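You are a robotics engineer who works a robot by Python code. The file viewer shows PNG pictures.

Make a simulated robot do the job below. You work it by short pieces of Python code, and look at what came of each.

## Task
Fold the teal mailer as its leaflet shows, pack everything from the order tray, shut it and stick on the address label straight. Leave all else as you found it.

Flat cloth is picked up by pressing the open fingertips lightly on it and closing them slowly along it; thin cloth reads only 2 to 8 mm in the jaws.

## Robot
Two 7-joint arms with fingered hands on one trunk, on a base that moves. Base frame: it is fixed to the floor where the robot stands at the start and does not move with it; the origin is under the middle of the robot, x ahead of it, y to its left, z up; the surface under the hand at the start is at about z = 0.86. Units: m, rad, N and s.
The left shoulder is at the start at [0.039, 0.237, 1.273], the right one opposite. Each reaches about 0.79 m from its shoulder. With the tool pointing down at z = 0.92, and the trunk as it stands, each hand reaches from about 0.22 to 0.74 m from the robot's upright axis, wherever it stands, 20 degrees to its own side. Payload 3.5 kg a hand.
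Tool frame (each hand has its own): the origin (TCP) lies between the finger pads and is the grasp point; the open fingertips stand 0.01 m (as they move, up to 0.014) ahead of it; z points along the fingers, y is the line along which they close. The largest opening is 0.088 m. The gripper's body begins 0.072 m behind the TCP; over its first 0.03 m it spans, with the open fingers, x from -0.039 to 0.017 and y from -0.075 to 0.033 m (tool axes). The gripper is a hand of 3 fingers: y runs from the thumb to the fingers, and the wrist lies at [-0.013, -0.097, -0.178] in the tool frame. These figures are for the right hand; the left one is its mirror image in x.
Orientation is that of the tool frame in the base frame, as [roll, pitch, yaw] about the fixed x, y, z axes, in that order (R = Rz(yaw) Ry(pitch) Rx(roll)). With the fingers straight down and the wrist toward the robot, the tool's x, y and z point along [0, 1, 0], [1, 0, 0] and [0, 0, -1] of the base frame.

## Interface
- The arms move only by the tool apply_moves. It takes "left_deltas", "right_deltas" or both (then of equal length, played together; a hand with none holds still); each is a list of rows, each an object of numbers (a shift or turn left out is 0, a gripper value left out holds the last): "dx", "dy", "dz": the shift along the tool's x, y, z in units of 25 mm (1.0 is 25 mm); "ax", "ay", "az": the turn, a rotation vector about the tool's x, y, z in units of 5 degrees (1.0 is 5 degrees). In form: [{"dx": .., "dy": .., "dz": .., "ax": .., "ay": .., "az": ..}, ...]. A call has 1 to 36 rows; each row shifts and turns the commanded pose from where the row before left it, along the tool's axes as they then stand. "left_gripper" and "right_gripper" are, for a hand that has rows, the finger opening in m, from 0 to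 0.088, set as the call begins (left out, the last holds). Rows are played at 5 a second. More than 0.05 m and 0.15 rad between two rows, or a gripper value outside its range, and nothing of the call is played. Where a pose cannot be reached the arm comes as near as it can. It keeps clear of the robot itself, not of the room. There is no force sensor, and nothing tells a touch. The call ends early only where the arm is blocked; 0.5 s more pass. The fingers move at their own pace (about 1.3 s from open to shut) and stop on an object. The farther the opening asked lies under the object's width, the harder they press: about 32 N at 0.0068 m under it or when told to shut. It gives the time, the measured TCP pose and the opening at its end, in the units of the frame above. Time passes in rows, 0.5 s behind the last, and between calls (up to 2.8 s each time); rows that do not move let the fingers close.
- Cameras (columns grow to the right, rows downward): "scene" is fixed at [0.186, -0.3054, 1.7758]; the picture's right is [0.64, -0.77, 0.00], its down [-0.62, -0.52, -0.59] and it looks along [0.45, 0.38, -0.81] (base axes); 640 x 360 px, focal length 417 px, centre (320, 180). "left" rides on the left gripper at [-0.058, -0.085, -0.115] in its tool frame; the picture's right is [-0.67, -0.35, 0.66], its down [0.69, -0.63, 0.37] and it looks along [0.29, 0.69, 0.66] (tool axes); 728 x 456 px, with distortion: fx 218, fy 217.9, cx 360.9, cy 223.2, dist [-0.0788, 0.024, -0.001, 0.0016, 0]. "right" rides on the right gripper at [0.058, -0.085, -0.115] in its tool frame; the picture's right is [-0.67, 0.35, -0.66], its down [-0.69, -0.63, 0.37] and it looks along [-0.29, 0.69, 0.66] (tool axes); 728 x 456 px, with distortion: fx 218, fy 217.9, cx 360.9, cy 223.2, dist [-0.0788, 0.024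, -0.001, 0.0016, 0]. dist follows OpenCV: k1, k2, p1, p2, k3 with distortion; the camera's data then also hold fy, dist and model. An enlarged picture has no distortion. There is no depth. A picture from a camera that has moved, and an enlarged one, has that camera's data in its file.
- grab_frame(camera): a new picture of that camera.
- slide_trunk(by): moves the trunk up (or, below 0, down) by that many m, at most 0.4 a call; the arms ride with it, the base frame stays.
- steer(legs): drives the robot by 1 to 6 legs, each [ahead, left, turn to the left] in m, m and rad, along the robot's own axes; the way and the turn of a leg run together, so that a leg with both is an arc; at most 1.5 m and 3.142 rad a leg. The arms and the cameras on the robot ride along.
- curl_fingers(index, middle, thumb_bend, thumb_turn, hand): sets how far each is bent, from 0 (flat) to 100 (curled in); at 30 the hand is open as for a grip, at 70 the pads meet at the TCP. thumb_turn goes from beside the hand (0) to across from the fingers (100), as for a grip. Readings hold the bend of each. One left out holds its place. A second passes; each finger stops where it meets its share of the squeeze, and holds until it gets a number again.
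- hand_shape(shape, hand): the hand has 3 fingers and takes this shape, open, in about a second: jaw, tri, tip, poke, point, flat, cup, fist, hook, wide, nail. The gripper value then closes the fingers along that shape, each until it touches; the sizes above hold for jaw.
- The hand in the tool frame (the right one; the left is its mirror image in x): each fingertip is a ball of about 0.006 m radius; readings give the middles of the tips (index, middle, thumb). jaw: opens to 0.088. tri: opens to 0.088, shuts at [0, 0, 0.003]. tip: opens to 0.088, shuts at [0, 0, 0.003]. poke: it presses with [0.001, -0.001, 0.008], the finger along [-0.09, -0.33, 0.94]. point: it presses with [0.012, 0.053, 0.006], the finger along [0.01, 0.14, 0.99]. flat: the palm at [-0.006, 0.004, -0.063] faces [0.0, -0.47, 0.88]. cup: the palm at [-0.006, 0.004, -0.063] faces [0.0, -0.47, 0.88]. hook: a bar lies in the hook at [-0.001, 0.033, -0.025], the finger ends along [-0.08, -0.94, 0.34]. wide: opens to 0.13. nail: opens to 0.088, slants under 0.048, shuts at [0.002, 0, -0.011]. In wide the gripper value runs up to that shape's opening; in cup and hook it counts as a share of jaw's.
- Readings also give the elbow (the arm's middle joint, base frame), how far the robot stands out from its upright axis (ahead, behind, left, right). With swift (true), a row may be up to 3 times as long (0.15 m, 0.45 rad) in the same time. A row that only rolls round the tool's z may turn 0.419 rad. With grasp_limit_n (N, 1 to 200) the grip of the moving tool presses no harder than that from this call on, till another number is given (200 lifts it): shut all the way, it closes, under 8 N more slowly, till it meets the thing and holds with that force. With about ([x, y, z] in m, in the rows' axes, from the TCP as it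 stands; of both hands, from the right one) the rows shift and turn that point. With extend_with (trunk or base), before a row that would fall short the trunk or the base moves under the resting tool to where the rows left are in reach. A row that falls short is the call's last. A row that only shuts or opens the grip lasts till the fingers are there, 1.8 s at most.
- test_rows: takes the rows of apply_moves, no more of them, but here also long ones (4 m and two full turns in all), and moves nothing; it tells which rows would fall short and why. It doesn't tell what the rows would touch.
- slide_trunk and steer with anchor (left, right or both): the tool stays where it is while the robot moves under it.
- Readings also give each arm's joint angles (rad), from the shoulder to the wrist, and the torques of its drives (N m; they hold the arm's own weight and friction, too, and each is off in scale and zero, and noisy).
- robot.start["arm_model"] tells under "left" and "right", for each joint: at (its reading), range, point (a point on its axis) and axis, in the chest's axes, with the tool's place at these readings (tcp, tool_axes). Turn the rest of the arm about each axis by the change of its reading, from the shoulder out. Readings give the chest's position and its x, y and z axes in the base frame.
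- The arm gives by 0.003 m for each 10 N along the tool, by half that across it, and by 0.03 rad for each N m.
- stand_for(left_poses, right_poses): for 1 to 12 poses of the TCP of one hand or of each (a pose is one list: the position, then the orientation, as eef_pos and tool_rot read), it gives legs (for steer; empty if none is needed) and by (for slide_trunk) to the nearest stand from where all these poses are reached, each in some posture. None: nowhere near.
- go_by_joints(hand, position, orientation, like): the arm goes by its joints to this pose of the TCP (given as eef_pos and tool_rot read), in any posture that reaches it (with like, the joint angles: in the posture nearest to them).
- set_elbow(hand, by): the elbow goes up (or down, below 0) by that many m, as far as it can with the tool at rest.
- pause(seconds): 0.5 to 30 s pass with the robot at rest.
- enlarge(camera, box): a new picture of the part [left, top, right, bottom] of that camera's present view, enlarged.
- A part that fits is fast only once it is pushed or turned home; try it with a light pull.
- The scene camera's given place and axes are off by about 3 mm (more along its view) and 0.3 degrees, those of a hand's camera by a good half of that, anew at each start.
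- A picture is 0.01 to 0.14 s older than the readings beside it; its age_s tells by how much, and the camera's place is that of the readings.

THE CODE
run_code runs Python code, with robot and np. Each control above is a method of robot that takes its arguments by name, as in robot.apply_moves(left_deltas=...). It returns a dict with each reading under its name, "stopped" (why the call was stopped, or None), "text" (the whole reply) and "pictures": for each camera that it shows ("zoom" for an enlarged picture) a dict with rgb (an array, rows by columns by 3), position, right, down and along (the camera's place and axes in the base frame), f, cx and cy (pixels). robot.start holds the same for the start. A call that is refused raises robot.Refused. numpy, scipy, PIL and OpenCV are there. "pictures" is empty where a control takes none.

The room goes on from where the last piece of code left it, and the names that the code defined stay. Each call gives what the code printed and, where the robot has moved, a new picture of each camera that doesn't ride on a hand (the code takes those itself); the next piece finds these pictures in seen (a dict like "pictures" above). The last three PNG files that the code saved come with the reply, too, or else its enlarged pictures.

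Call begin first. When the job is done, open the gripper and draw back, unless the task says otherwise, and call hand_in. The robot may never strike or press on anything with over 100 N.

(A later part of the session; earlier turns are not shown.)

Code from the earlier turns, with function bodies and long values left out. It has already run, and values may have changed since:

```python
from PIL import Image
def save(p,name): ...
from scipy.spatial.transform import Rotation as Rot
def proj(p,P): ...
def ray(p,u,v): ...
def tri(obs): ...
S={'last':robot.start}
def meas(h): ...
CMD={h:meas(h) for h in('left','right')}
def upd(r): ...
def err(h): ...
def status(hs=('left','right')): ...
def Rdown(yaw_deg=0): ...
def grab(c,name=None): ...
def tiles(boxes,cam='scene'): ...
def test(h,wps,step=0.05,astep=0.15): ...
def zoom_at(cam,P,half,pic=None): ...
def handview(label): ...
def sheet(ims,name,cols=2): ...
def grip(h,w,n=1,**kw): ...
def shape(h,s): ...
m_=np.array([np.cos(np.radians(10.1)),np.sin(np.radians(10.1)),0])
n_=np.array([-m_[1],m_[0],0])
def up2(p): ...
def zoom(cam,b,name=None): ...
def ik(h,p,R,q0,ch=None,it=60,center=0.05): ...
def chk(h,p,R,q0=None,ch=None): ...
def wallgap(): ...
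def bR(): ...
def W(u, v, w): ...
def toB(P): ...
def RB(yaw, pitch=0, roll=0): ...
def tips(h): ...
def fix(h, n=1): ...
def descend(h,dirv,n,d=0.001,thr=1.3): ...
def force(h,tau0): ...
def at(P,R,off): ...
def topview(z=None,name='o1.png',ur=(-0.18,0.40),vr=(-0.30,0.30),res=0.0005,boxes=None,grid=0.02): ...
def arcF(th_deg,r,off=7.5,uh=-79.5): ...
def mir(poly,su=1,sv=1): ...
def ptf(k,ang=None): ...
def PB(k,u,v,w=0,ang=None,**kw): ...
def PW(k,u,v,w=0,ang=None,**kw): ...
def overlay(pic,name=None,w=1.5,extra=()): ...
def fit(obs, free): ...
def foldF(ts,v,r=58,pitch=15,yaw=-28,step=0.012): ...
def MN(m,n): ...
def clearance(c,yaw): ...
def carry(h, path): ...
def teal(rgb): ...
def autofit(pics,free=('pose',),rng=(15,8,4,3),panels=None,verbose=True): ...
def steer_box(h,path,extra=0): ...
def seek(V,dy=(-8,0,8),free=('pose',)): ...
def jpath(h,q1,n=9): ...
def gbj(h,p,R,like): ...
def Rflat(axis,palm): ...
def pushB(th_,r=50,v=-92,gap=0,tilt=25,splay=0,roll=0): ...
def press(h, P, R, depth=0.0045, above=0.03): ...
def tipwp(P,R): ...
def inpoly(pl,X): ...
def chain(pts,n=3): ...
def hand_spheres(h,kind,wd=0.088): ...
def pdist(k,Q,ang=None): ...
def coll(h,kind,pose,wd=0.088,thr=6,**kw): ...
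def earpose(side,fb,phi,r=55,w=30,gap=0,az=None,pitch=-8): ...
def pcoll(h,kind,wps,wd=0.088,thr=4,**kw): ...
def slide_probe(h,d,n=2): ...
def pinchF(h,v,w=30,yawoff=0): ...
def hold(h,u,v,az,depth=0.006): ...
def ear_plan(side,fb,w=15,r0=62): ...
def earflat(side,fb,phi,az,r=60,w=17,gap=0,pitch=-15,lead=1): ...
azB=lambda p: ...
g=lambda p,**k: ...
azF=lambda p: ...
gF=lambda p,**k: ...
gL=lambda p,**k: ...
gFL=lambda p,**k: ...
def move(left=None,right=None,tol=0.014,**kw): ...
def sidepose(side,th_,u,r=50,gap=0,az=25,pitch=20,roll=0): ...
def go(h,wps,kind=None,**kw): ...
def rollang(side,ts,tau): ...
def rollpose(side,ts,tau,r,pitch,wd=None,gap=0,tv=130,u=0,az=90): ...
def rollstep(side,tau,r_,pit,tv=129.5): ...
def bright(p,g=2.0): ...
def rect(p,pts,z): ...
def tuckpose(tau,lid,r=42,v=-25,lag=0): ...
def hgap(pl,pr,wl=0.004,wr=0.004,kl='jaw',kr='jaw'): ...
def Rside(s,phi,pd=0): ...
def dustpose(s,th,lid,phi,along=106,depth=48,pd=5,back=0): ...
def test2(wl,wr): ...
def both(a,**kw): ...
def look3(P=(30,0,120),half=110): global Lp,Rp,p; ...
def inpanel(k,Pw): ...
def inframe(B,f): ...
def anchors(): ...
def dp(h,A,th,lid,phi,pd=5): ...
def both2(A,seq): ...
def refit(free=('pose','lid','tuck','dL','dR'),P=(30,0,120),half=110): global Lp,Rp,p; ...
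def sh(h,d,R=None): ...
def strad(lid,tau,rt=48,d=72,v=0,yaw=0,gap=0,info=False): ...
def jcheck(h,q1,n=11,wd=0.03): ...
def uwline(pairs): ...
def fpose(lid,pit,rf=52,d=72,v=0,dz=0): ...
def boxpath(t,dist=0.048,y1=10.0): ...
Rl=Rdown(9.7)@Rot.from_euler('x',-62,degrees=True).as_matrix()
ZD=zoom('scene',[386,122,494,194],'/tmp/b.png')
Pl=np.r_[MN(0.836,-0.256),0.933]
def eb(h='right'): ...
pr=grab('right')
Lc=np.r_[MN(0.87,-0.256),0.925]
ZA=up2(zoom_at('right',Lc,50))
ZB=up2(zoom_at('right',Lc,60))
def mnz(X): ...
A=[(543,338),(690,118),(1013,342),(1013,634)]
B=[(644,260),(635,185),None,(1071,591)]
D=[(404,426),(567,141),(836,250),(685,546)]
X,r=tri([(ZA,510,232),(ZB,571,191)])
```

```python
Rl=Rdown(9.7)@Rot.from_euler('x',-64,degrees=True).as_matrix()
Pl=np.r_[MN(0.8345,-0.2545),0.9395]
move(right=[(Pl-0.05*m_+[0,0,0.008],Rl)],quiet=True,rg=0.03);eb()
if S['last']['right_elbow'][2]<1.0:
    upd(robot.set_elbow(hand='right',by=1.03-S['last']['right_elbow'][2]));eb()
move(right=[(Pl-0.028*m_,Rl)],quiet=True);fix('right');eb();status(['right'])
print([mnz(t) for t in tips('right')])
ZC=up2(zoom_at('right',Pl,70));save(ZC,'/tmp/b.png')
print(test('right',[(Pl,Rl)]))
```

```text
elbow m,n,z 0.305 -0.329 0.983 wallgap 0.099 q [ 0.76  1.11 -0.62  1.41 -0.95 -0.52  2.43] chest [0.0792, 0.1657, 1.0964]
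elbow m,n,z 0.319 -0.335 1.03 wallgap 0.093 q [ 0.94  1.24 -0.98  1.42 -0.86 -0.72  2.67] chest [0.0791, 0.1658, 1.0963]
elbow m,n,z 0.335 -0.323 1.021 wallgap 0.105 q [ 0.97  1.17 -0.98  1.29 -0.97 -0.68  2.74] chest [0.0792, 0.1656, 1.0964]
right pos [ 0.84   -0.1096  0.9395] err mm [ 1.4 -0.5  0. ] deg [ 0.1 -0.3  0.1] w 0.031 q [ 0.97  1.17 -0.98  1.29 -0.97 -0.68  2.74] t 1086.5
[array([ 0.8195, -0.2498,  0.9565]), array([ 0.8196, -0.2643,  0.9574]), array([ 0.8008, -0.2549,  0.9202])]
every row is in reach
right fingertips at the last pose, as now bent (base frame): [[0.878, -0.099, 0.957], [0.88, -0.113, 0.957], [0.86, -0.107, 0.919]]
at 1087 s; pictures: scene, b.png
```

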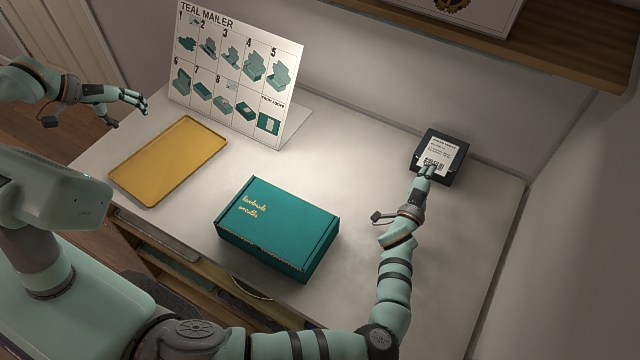

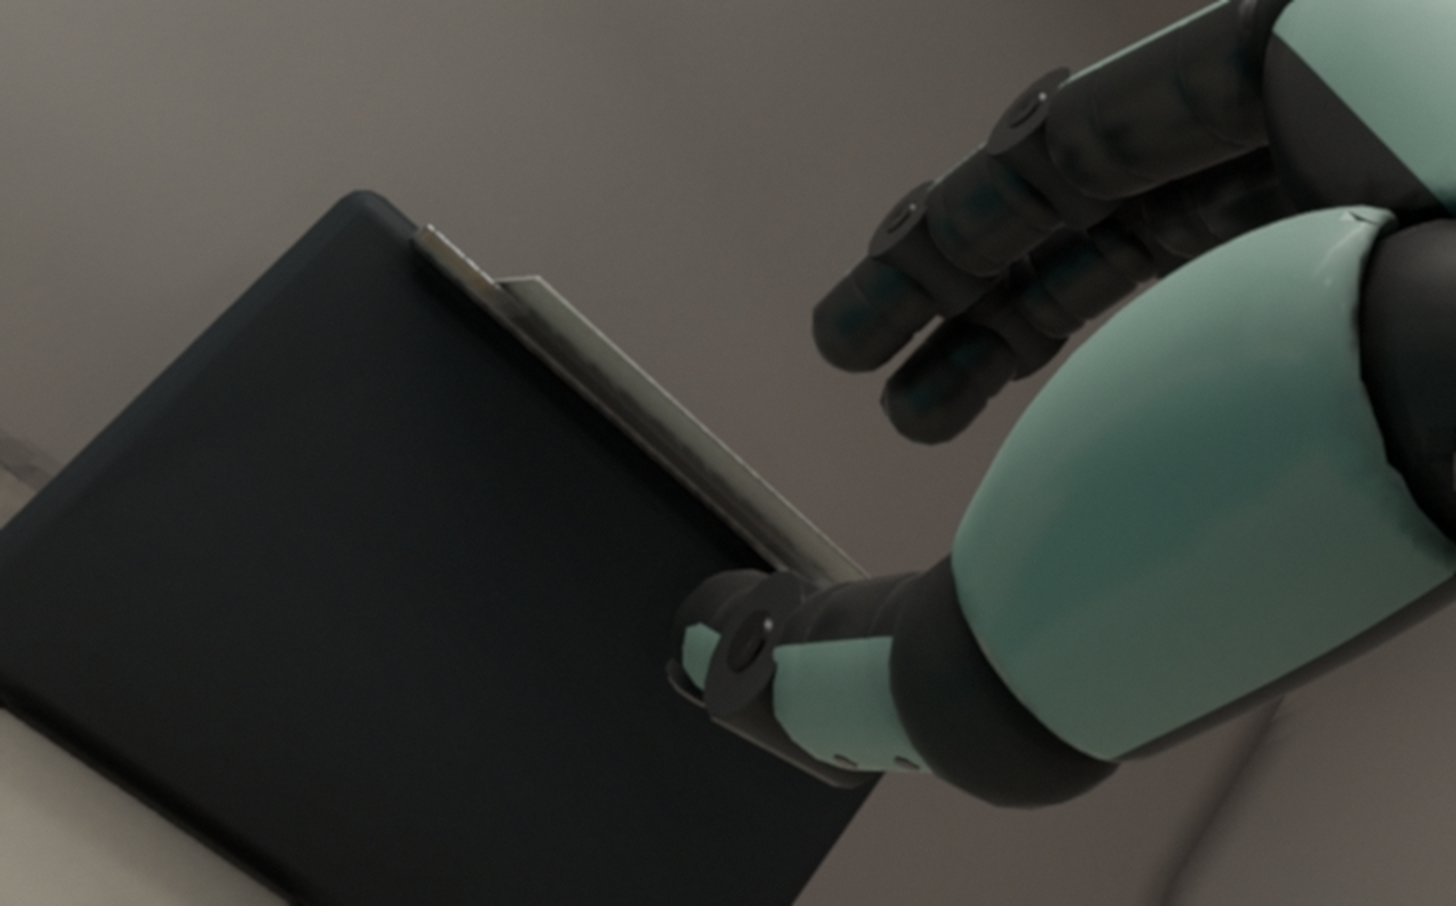

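```python
X,r=tri([(ZA,*A[0]),(ZB,*B[0]),(ZC,540,277)]);print(mnz(X),np.round(r*1000,1))
print([j['range'] for j in robot.start['arm_model']['right']['joints']] if 'joints' in robot.start['arm_model']['right'] else robot.start['arm_model']['right'])
move(right=[(Pl-0.001*m_+[0,0,0.0005],Rl)],step=0.01,quiet=True);eb();status(['right'])
grip('right',0.014,n=3)
print([mnz(t) for t in tips('right')],mnz(meas('right')[0]))
ZE=up2(zoom_at('right',Pl,60));save(ZE,'/tmp/b.png')
z=zoom('scene',[386,132,494,204],'/tmp/a.png')
```

```text
[ 0.8279 -0.2189  0.9372] [0.7 0.8 0.9]
{'at': [0.51156, -0.06597, 0.24435, 2.26893, 1.17373, -2.82569, 1.10392], 'range': [[-1.15192, 2.96706], [-0.40143, 2.56563], [-2.56563, 2.56563], [0.03491, 2.51327], [-2.86234, 2.86234], [-2.86234, 2.86234], [-3.00197, 3.00197]], 'point': [[0.037, -0.1734, 0.0011], [0.0467, -0.24, 0.0035], [0.0882, -0.2308, -0.0762], [0.2106, -0.2123, -0.2492], [0.2725, -0.2247, -0.1769], [0.3472, -0.2519, 0.0004], [0.3821, -0.2519, -0.0421]], 'axis': [[-0.0007, -0.9554, 0.2952], [-0.8708, -0.1446, -0.4698], [0.4592, 0.1016, -0.8825], [-0.0406, -0.99, -0.1351], [0.3847, -0.1403, 0.9123], [0.9152, -0.3897, 0.1024], [0.6333, 0.0003, -0.7739]], 'slides': [False, False, False, False, False, False, False], 'tcp': [0.4511, -0.2392, -0.1734], 'tool_axes': [[-0.0001, 1.0, 0.0004], [0.9992, 0.0001, 0.04], [0.04, 0.0004, -0.9992]]}
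elbow m,n,z 0.356 -0.307 1.016 wallgap 0.121 q [ 1.06  1.09 -1.03  1.13 -1.08 -0.63  2.84] chest [0.0794, 0.1671, 1.0948]
right pos [ 0.8663 -0.1067  0.9405] err mm [ 1.1 -2.3  0.5] deg [-0.  -0.3 -0. ] w 0.031 q [ 1.06  1.09 -1.03  1.13 -1.08 -0.63  2.84] t 1087.5
[array([ 0.8419, -0.252 ,  0.9513]), array([ 0.8422, -0.2665,  0.9504]), array([ 0.8289, -0.2571,  0.9282])] [ 0.8338 -0.2571  0.9408]
at 1089 s; pictures: scene, b.png, a.png
```

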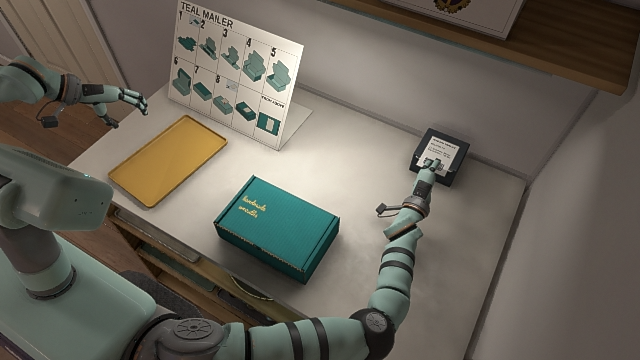

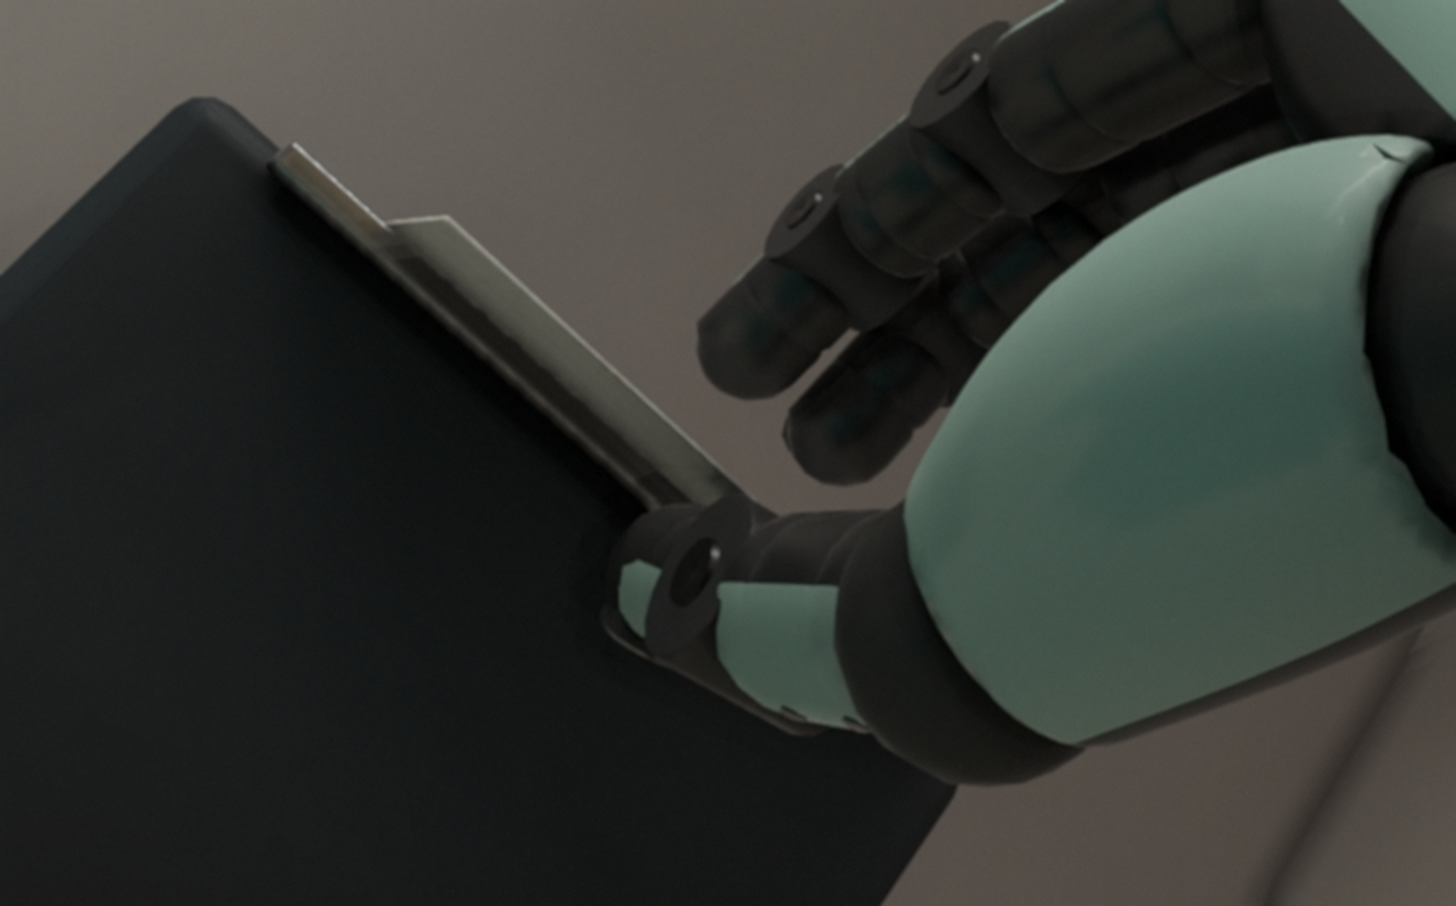

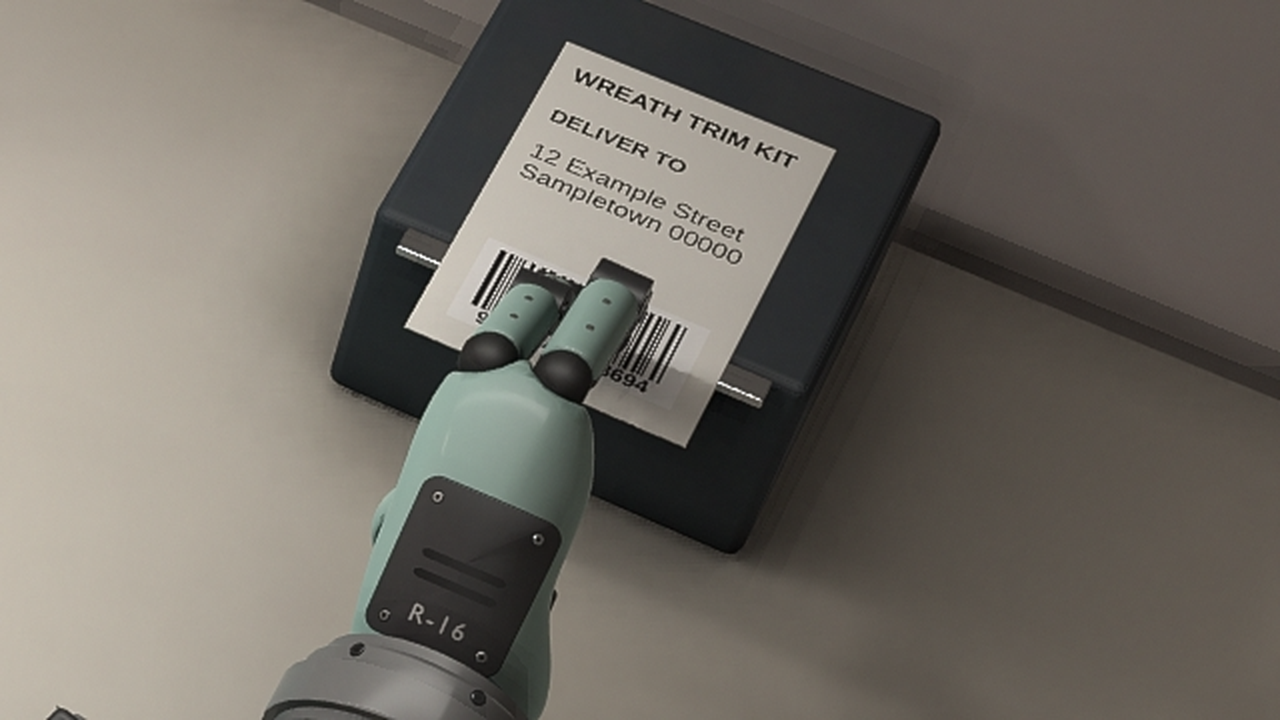

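```python
def onm(p,u,v,m):
    d=ray(p,u,v);t=(m-p['position']@m_)/(d@m_);return p['position']+t*d
for m in (0.823,0.827):
    print(m,mnz(onm(ZE,447,216,m)),mnz(onm(ZE,747,495,m)),mnz(onm(ZC,540,277,m)))
print('bar',mnz(onm(ZE,295,144,0.850)),mnz(onm(ZE,389,224,0.850)))
X,r=tri([(ZC,540,277),(ZE,447,216),(ZA,*A[0])]);print(mnz(X),r)
print(proj(ZE,tips('right')))
print(S['last']['right_fingertips'])
```

```text
0.823 [ 0.823  -0.2176  0.9348] [ 0.823  -0.2532  0.9346] [ 0.823 -0.219  0.936]
0.827 [ 0.827  -0.2182  0.9355] [ 0.827  -0.2549  0.9353] [ 0.827  -0.2196  0.9366]
bar [ 0.85   -0.2067  0.9348] [ 0.85   -0.2181  0.9351]
[ 0.8292 -0.2189  0.9364] [0.0011 0.0007 0.0005]
[[765.6573 331.4316]
 [854.6654 429.4326]
 [706.1786 570.7254]]
[[0.0052, 0.0129, 0.0027], [-0.0093, 0.0123, 0.0034], [0.0, -0.0135, 0.001]]
at 1089 s; pictures: none, as the robot has not moved
```

```python
pc,Rc=CMD['right']
move(right=[(pc+0.0035*m_+0.002*n_+[0,0,-0.003],Rl)],step=0.005,quiet=True);status(['right']);print(mnz(meas('right')[0]))
tauL=np.array(S['last']['right_joint torques'])
grip('right',0.0,n=6,grasp_limit_n=8)
status(['right']);print([mnz(t) for t in tips('right')],S['last']['right_fingertips'],np.round(force('right',tauL),1))
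ZE2=up2(zoom_at('right',Pl,60));save(ZE2,'/tmp/b.png')
z=zoom('scene',[386,132,494,204],'/tmp/a.png')
```

```text
right pos [ 0.87   -0.1021  0.9367] err mm [ 1.7 -0.3 -0.3] deg [-0.  -0.3  0.1] w 0.0137 q [ 1.06  1.08 -1.03  1.11 -1.09 -0.62  2.85] t 1090.0
[ 0.8386 -0.2531  0.9367]
right pos [ 0.8697 -0.1021  0.9369] err mm [ 1.4 -0.3 -0.1] deg [-0.  -0.4  0.1] w 0.0009 q [ 1.06  1.08 -1.03  1.11 -1.09 -0.63  2.85] t 1091.7
[array([ 0.8421, -0.2481,  0.9395]), array([ 0.8433, -0.2632,  0.9404]), array([ 0.8378, -0.2523,  0.9298])] [[0.005, 0.004, 0.0022], [-0.0101, 0.0053, 0.0031], [0.0007, -0.0066, 0.0026]] [0.3 0.2 1. ]
at 1092 s; pictures: scene, b.png, a.png
```

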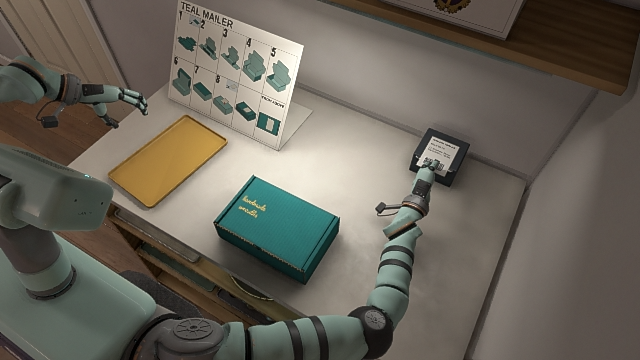

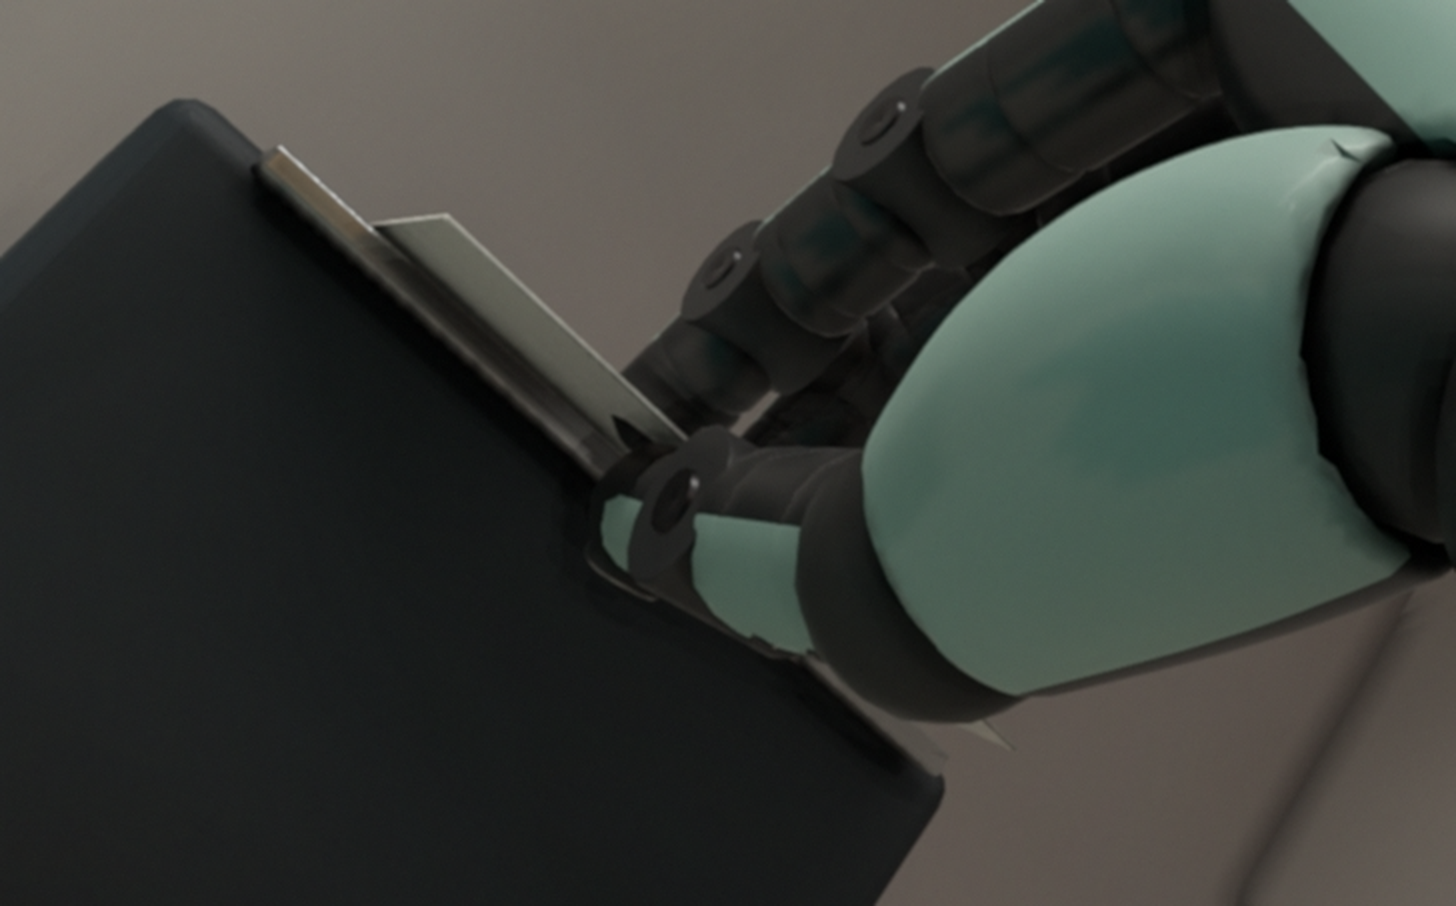

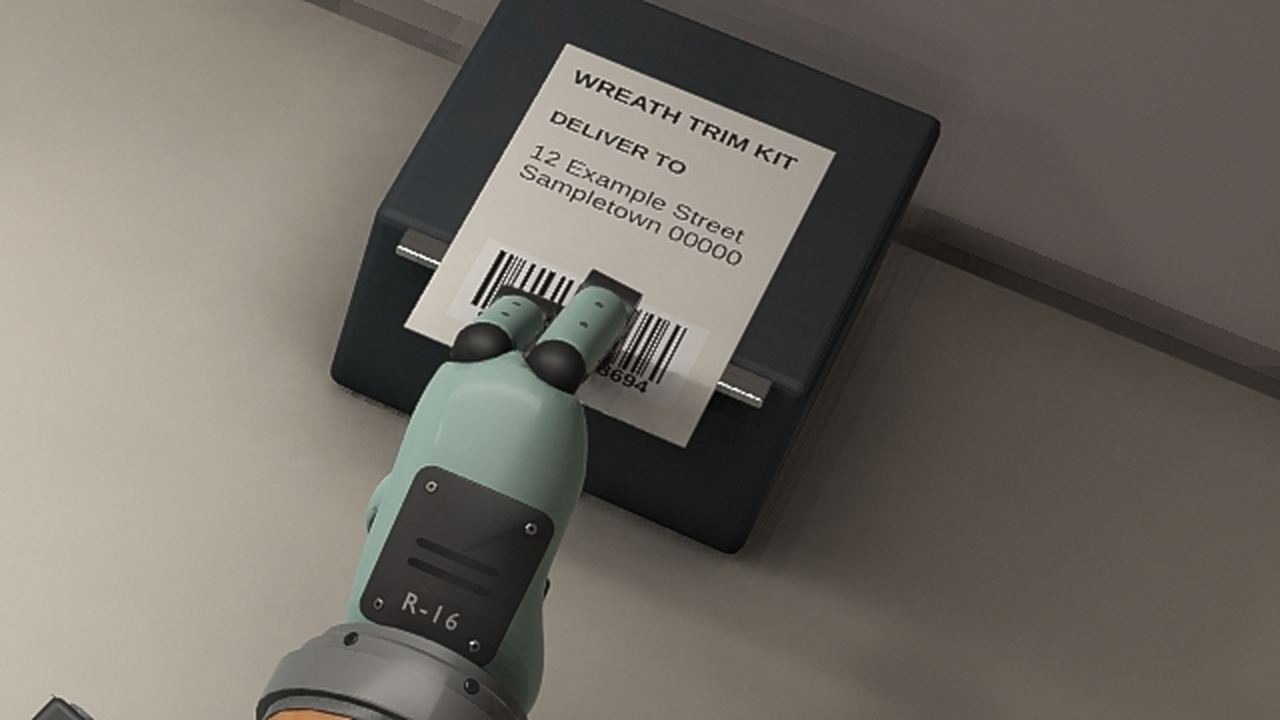

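```python
pc,Rc=CMD['right']
move(right=[(pc+[0,0,0.012],Rl)],step=0.003,quiet=True);status(['right']);print(S['last']['right_fingertips'],np.round(force('right',tauL),1))
ZE3=up2(zoom_at('right',Pl+[0,0,0.005],60));save(ZE3,'/tmp/b.png')
z=zoom('scene',[386,132,494,204],'/tmp/a.png')
zl=up2(zoom_at('left',Lc,35));save(zl,'/tmp/c.png')
```

```text
right pos [ 0.8687 -0.1042  0.9492] err mm [ 0.4 -2.4  0.2] deg [-0.1 -0.3  0.1] w 0.0004 q [ 1.07  1.1  -1.02  1.14 -1.05 -0.61  2.8 ] t 1093.0
[[0.005, 0.004, 0.0022], [-0.0096, 0.0032, 0.0033], [0.0007, -0.0066, 0.0026]] [ 4.   0.6 -0.5]
at 1093 s; pictures: scene, b.png, a.png, c.png
```

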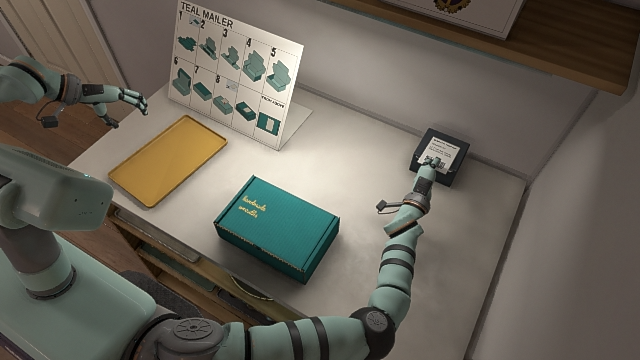

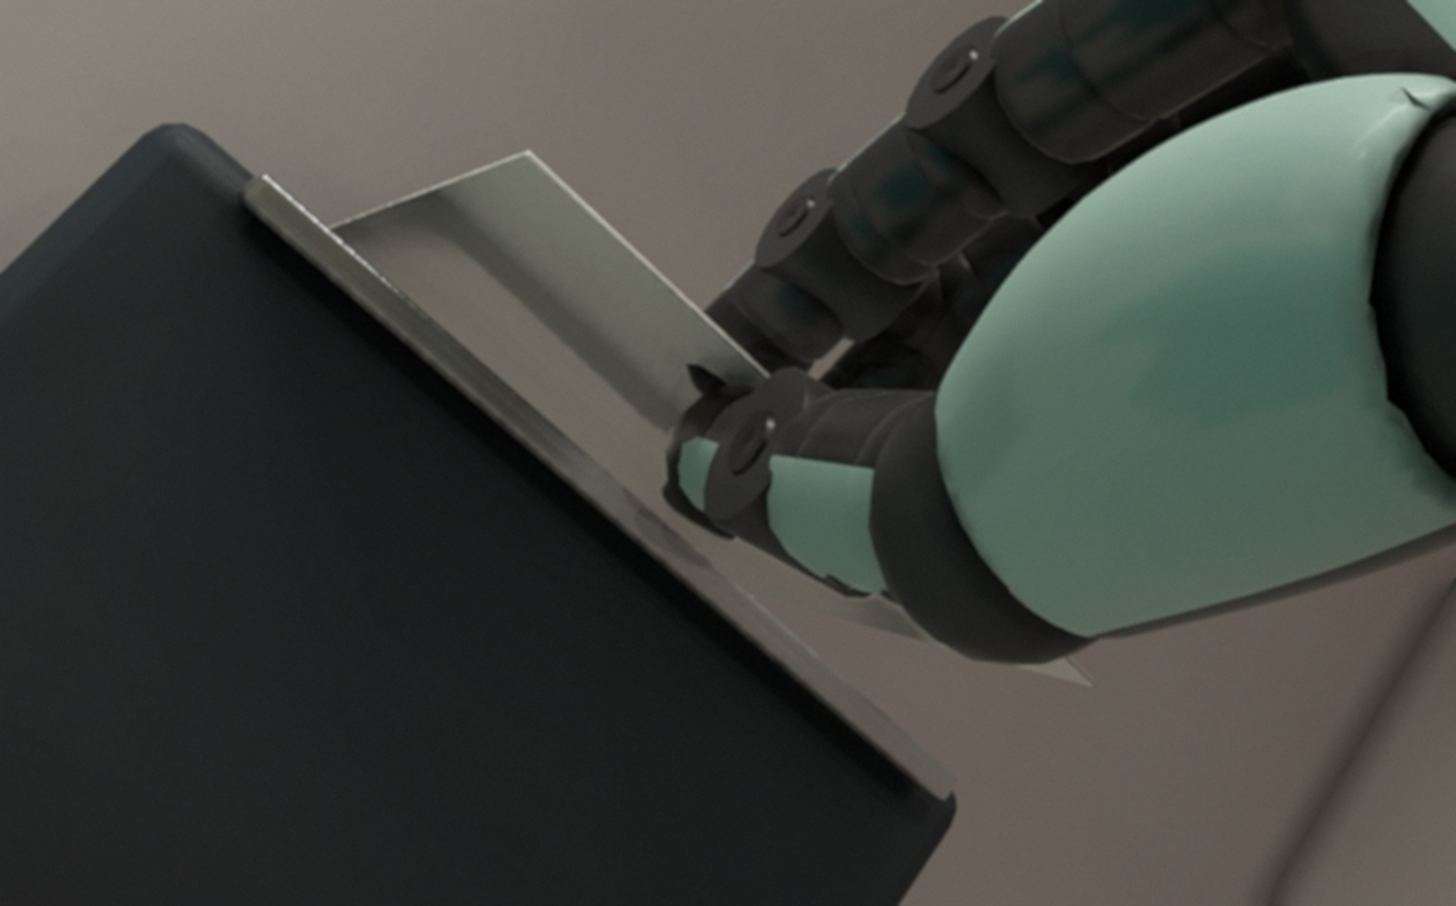

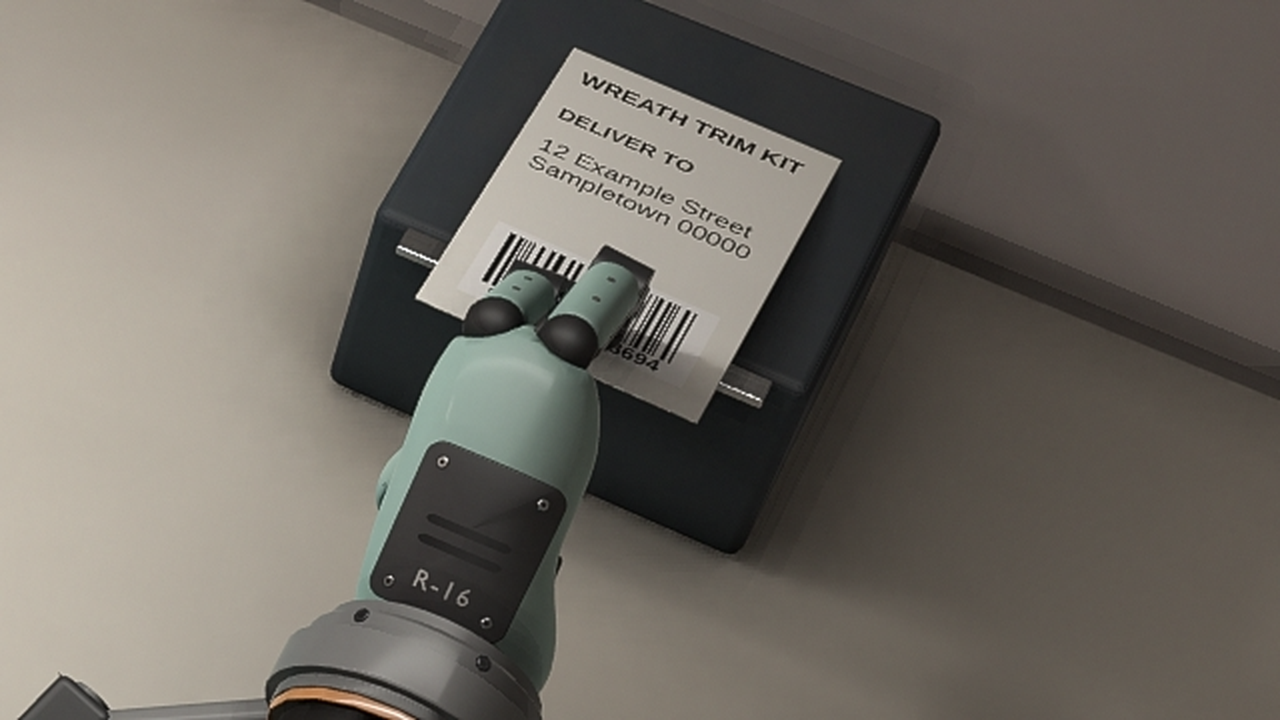

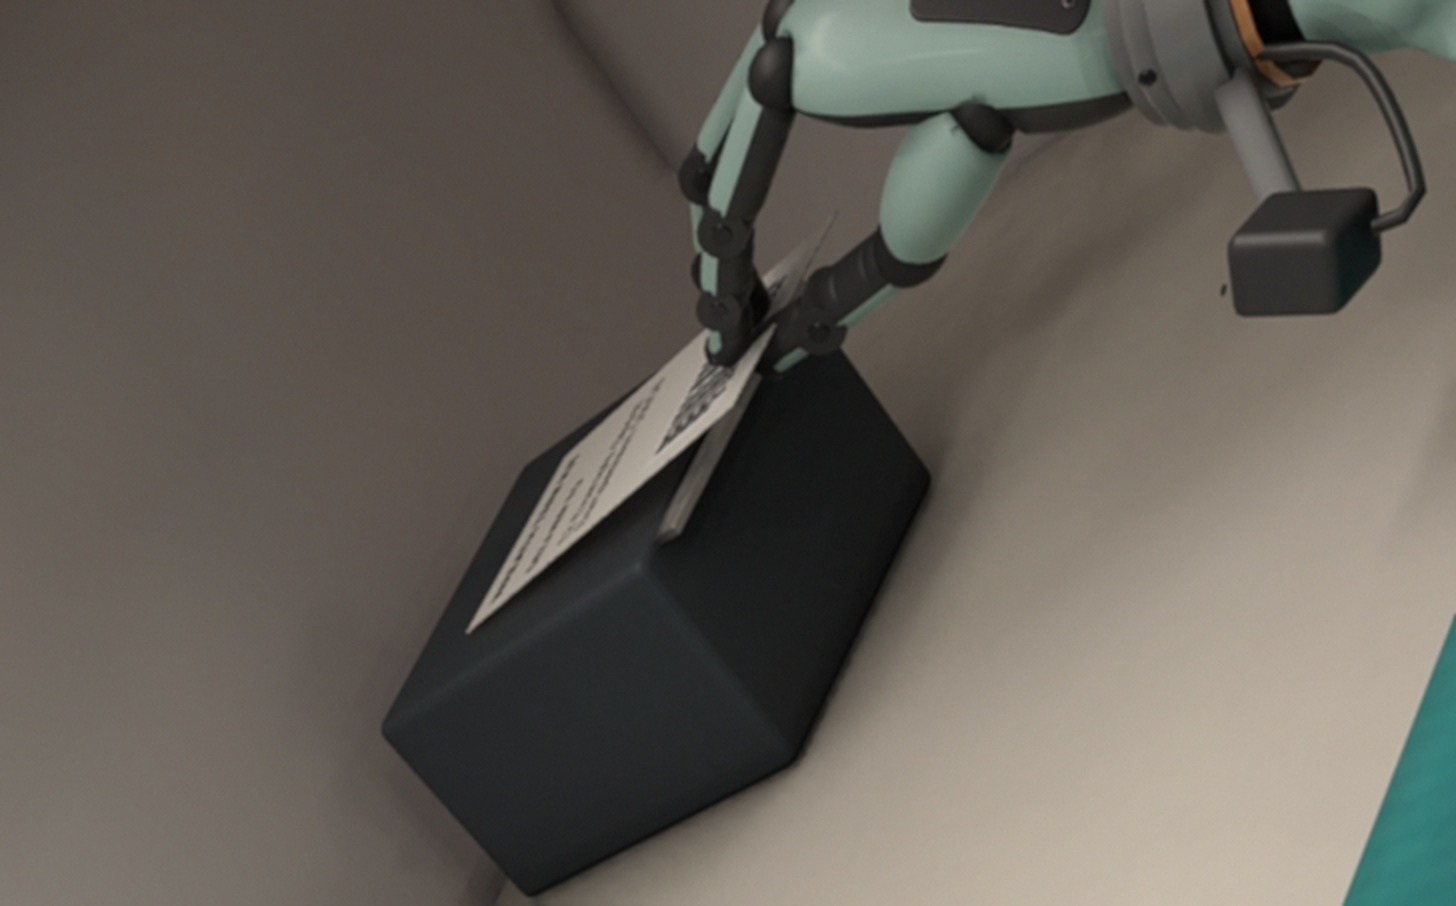

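```python
pc,Rc=CMD['right']
move(right=[(pc+[0,0,0.03],Rl)],step=0.004,quiet=True);status(['right']);print(S['last']['right_fingertips'])
zl=up2(zoom_at('left',Lc+[0,0,0.04],35));save(zl,'/tmp/a.png')
move(right=[(pc+[0,0,0.075]-0.01*m_,Rl)],step=0.006,quiet=True);status(['right']);print(S['last']['right_fingertips']);eb()
zl=up2(zoom_at('left',Lc+[0,0,0.05],35));save(zl,'/tmp/b.png')
z=zoom('scene',[386,112,494,184],'/tmp/c.png')
```

```text
right pos [ 0.8685 -0.1036  0.9784] err mm [ 0.2 -1.8 -0.6] deg [-0.1 -0.3  0.1] w 0.0003 q [ 1.09  1.14 -1.    1.2  -0.96 -0.57  2.69] t 1094.9
[[0.005, 0.004, 0.0022], [-0.0093, 0.0047, 0.0032], [0.0002, -0.005, 0.0018]]
right pos [ 0.8587 -0.1041  1.0252] err mm [ 0.2 -0.5  1.2] deg [-0.  -0.2  0.2] w 0.0002 q [ 1.15  1.25 -1.02  1.33 -0.74 -0.56  2.53] t 1096.9
[[0.005, 0.004, 0.0022], [-0.0093, 0.0047, 0.0032], [0.0002, -0.005, 0.0018]]
elbow m,n,z 0.347 -0.323 1.065 wallgap 0.105 q [ 1.15  1.25 -1.02  1.33 -0.74 -0.56  2.53] chest [0.079, 0.1669, 1.095]
at 1097 s; pictures: scene, a.png, b.png, c.png
```

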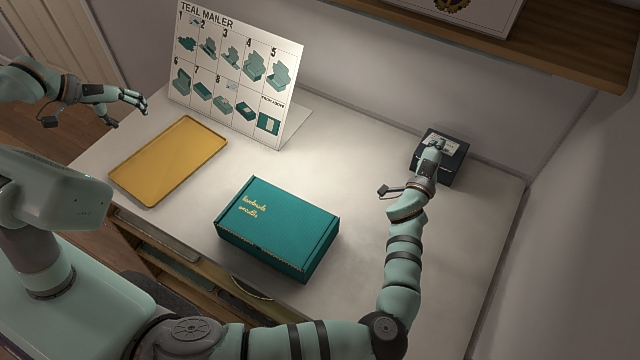

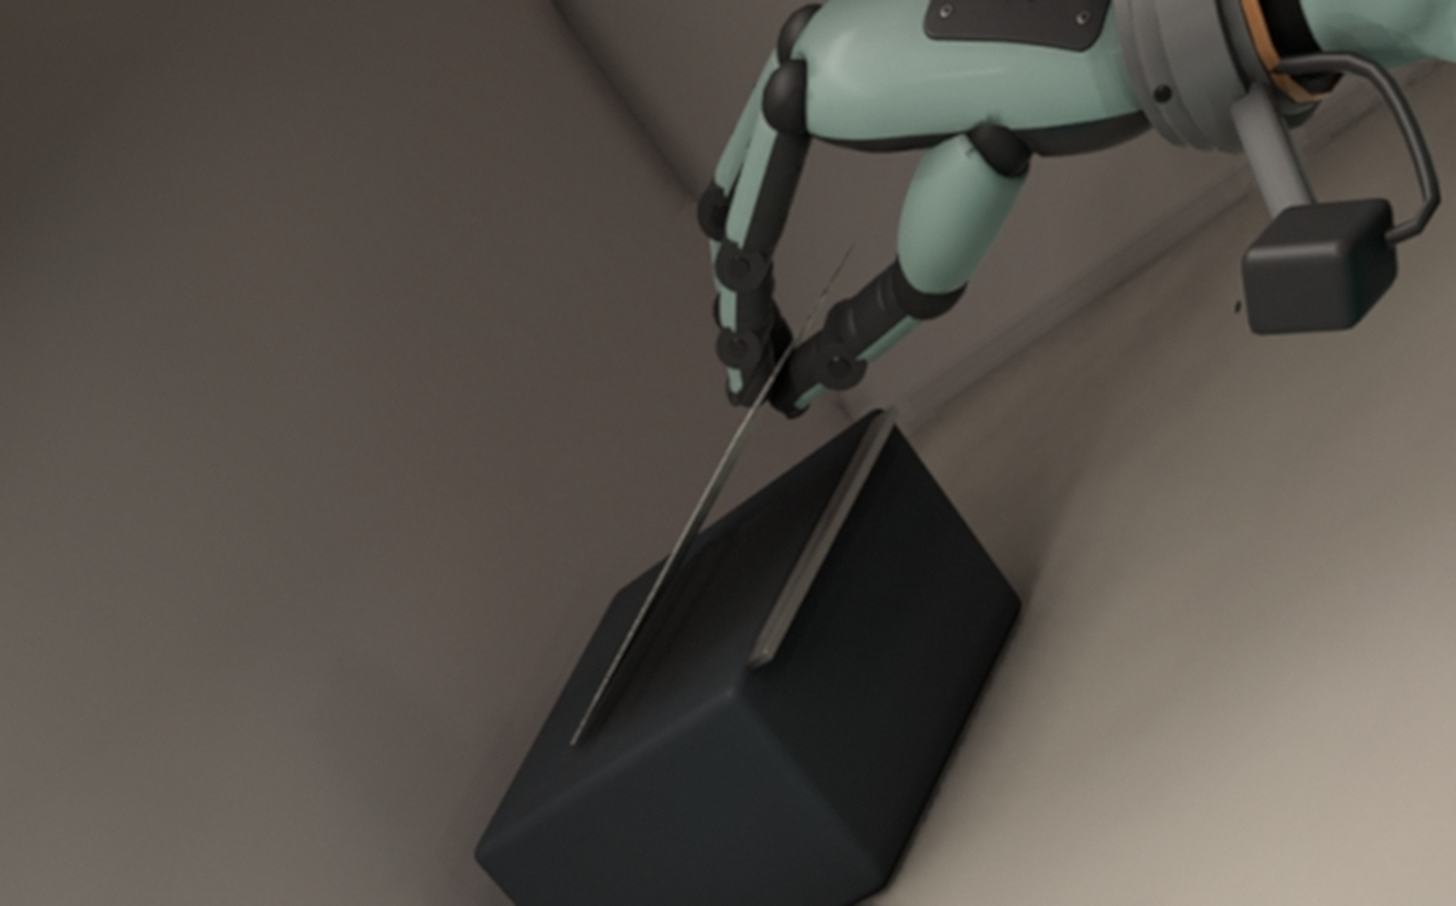

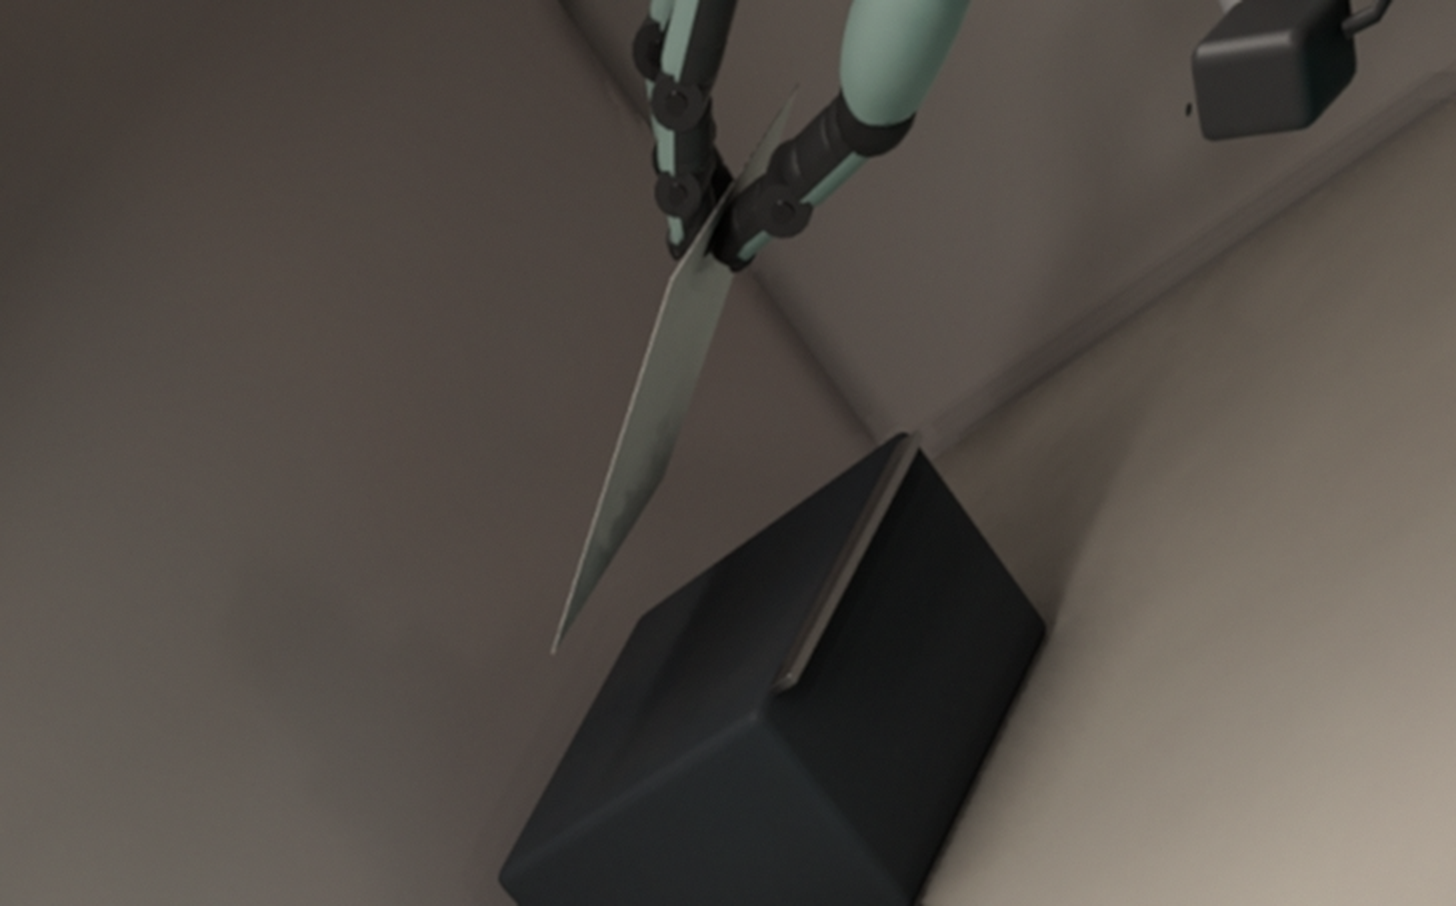

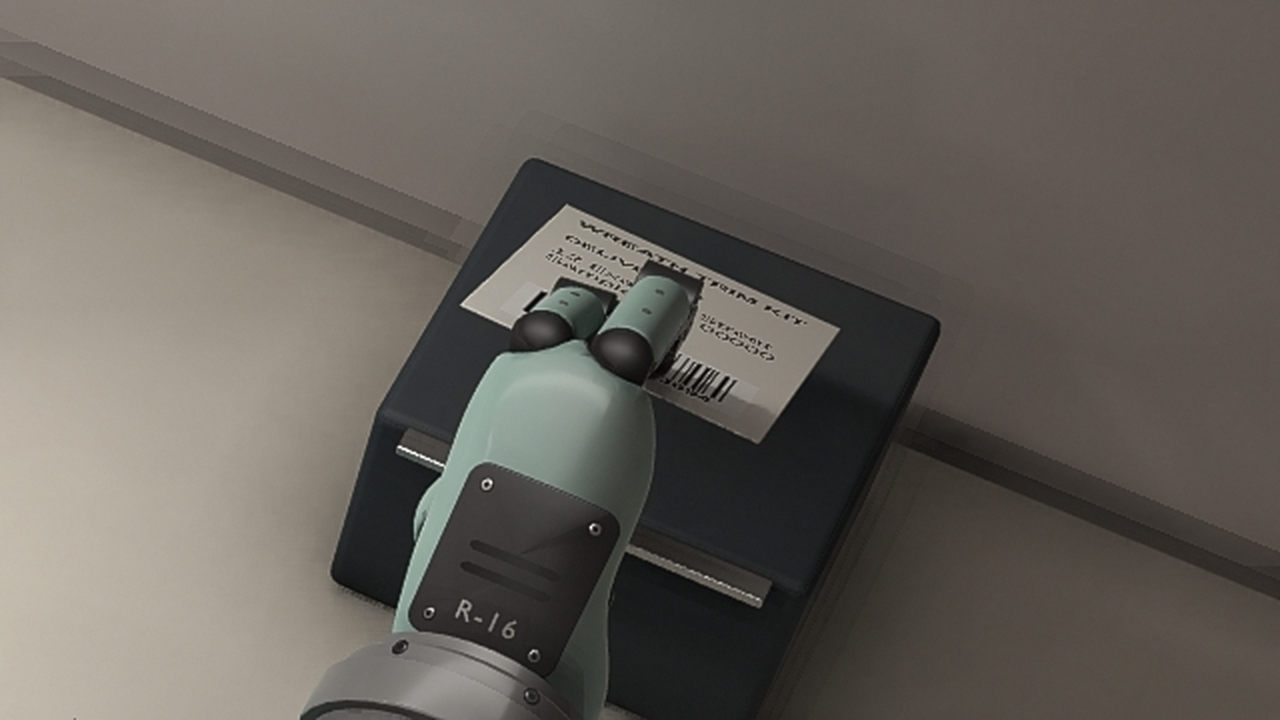

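```python
pc,Rc=CMD['right']
R2=Rdown(9.7)@Rot.from_euler('x',-76,degrees=True).as_matrix()
move(right=[(pc-0.10*m_+0.03*n_+[0,0,0.03],R2)],step=0.015,astep=0.04,quiet=True);status(['right']);eb();print(S['last']['right_fingertips'])
p,R=meas('right');Lh=p+R@[0,0,0.045]
Z1=up2(zoom_at('right',Lh,90));save(Z1,'/tmp/a.png')
Z2=up2(zoom_at('scene',Lh,36));save(Z2,'/tmp/b.png')
Z3=up2(zoom_at('left',Lh,40));save(Z3,'/tmp/c.png')
```

```text
right pos [ 0.7558 -0.0937  1.0539] err mm [ 1.  -2.1 -0.1] deg [-0.2 -0.4 -0.1] w 0.0002 q [ 0.89  1.45 -0.89  1.82 -0.66 -1.01  2.61] t 1099.1
elbow m,n,z 0.282 -0.365 1.074 wallgap 0.063 q [ 0.89  1.45 -0.89  1.82 -0.66 -1.01  2.61] chest [0.0772, 0.1672, 1.0948]
[[0.005, 0.004, 0.0022], [-0.0093, 0.0047, 0.0032], [0.0002, -0.005, 0.0018]]
at 1099 s; pictures: scene, a.png, b.png, c.png
```

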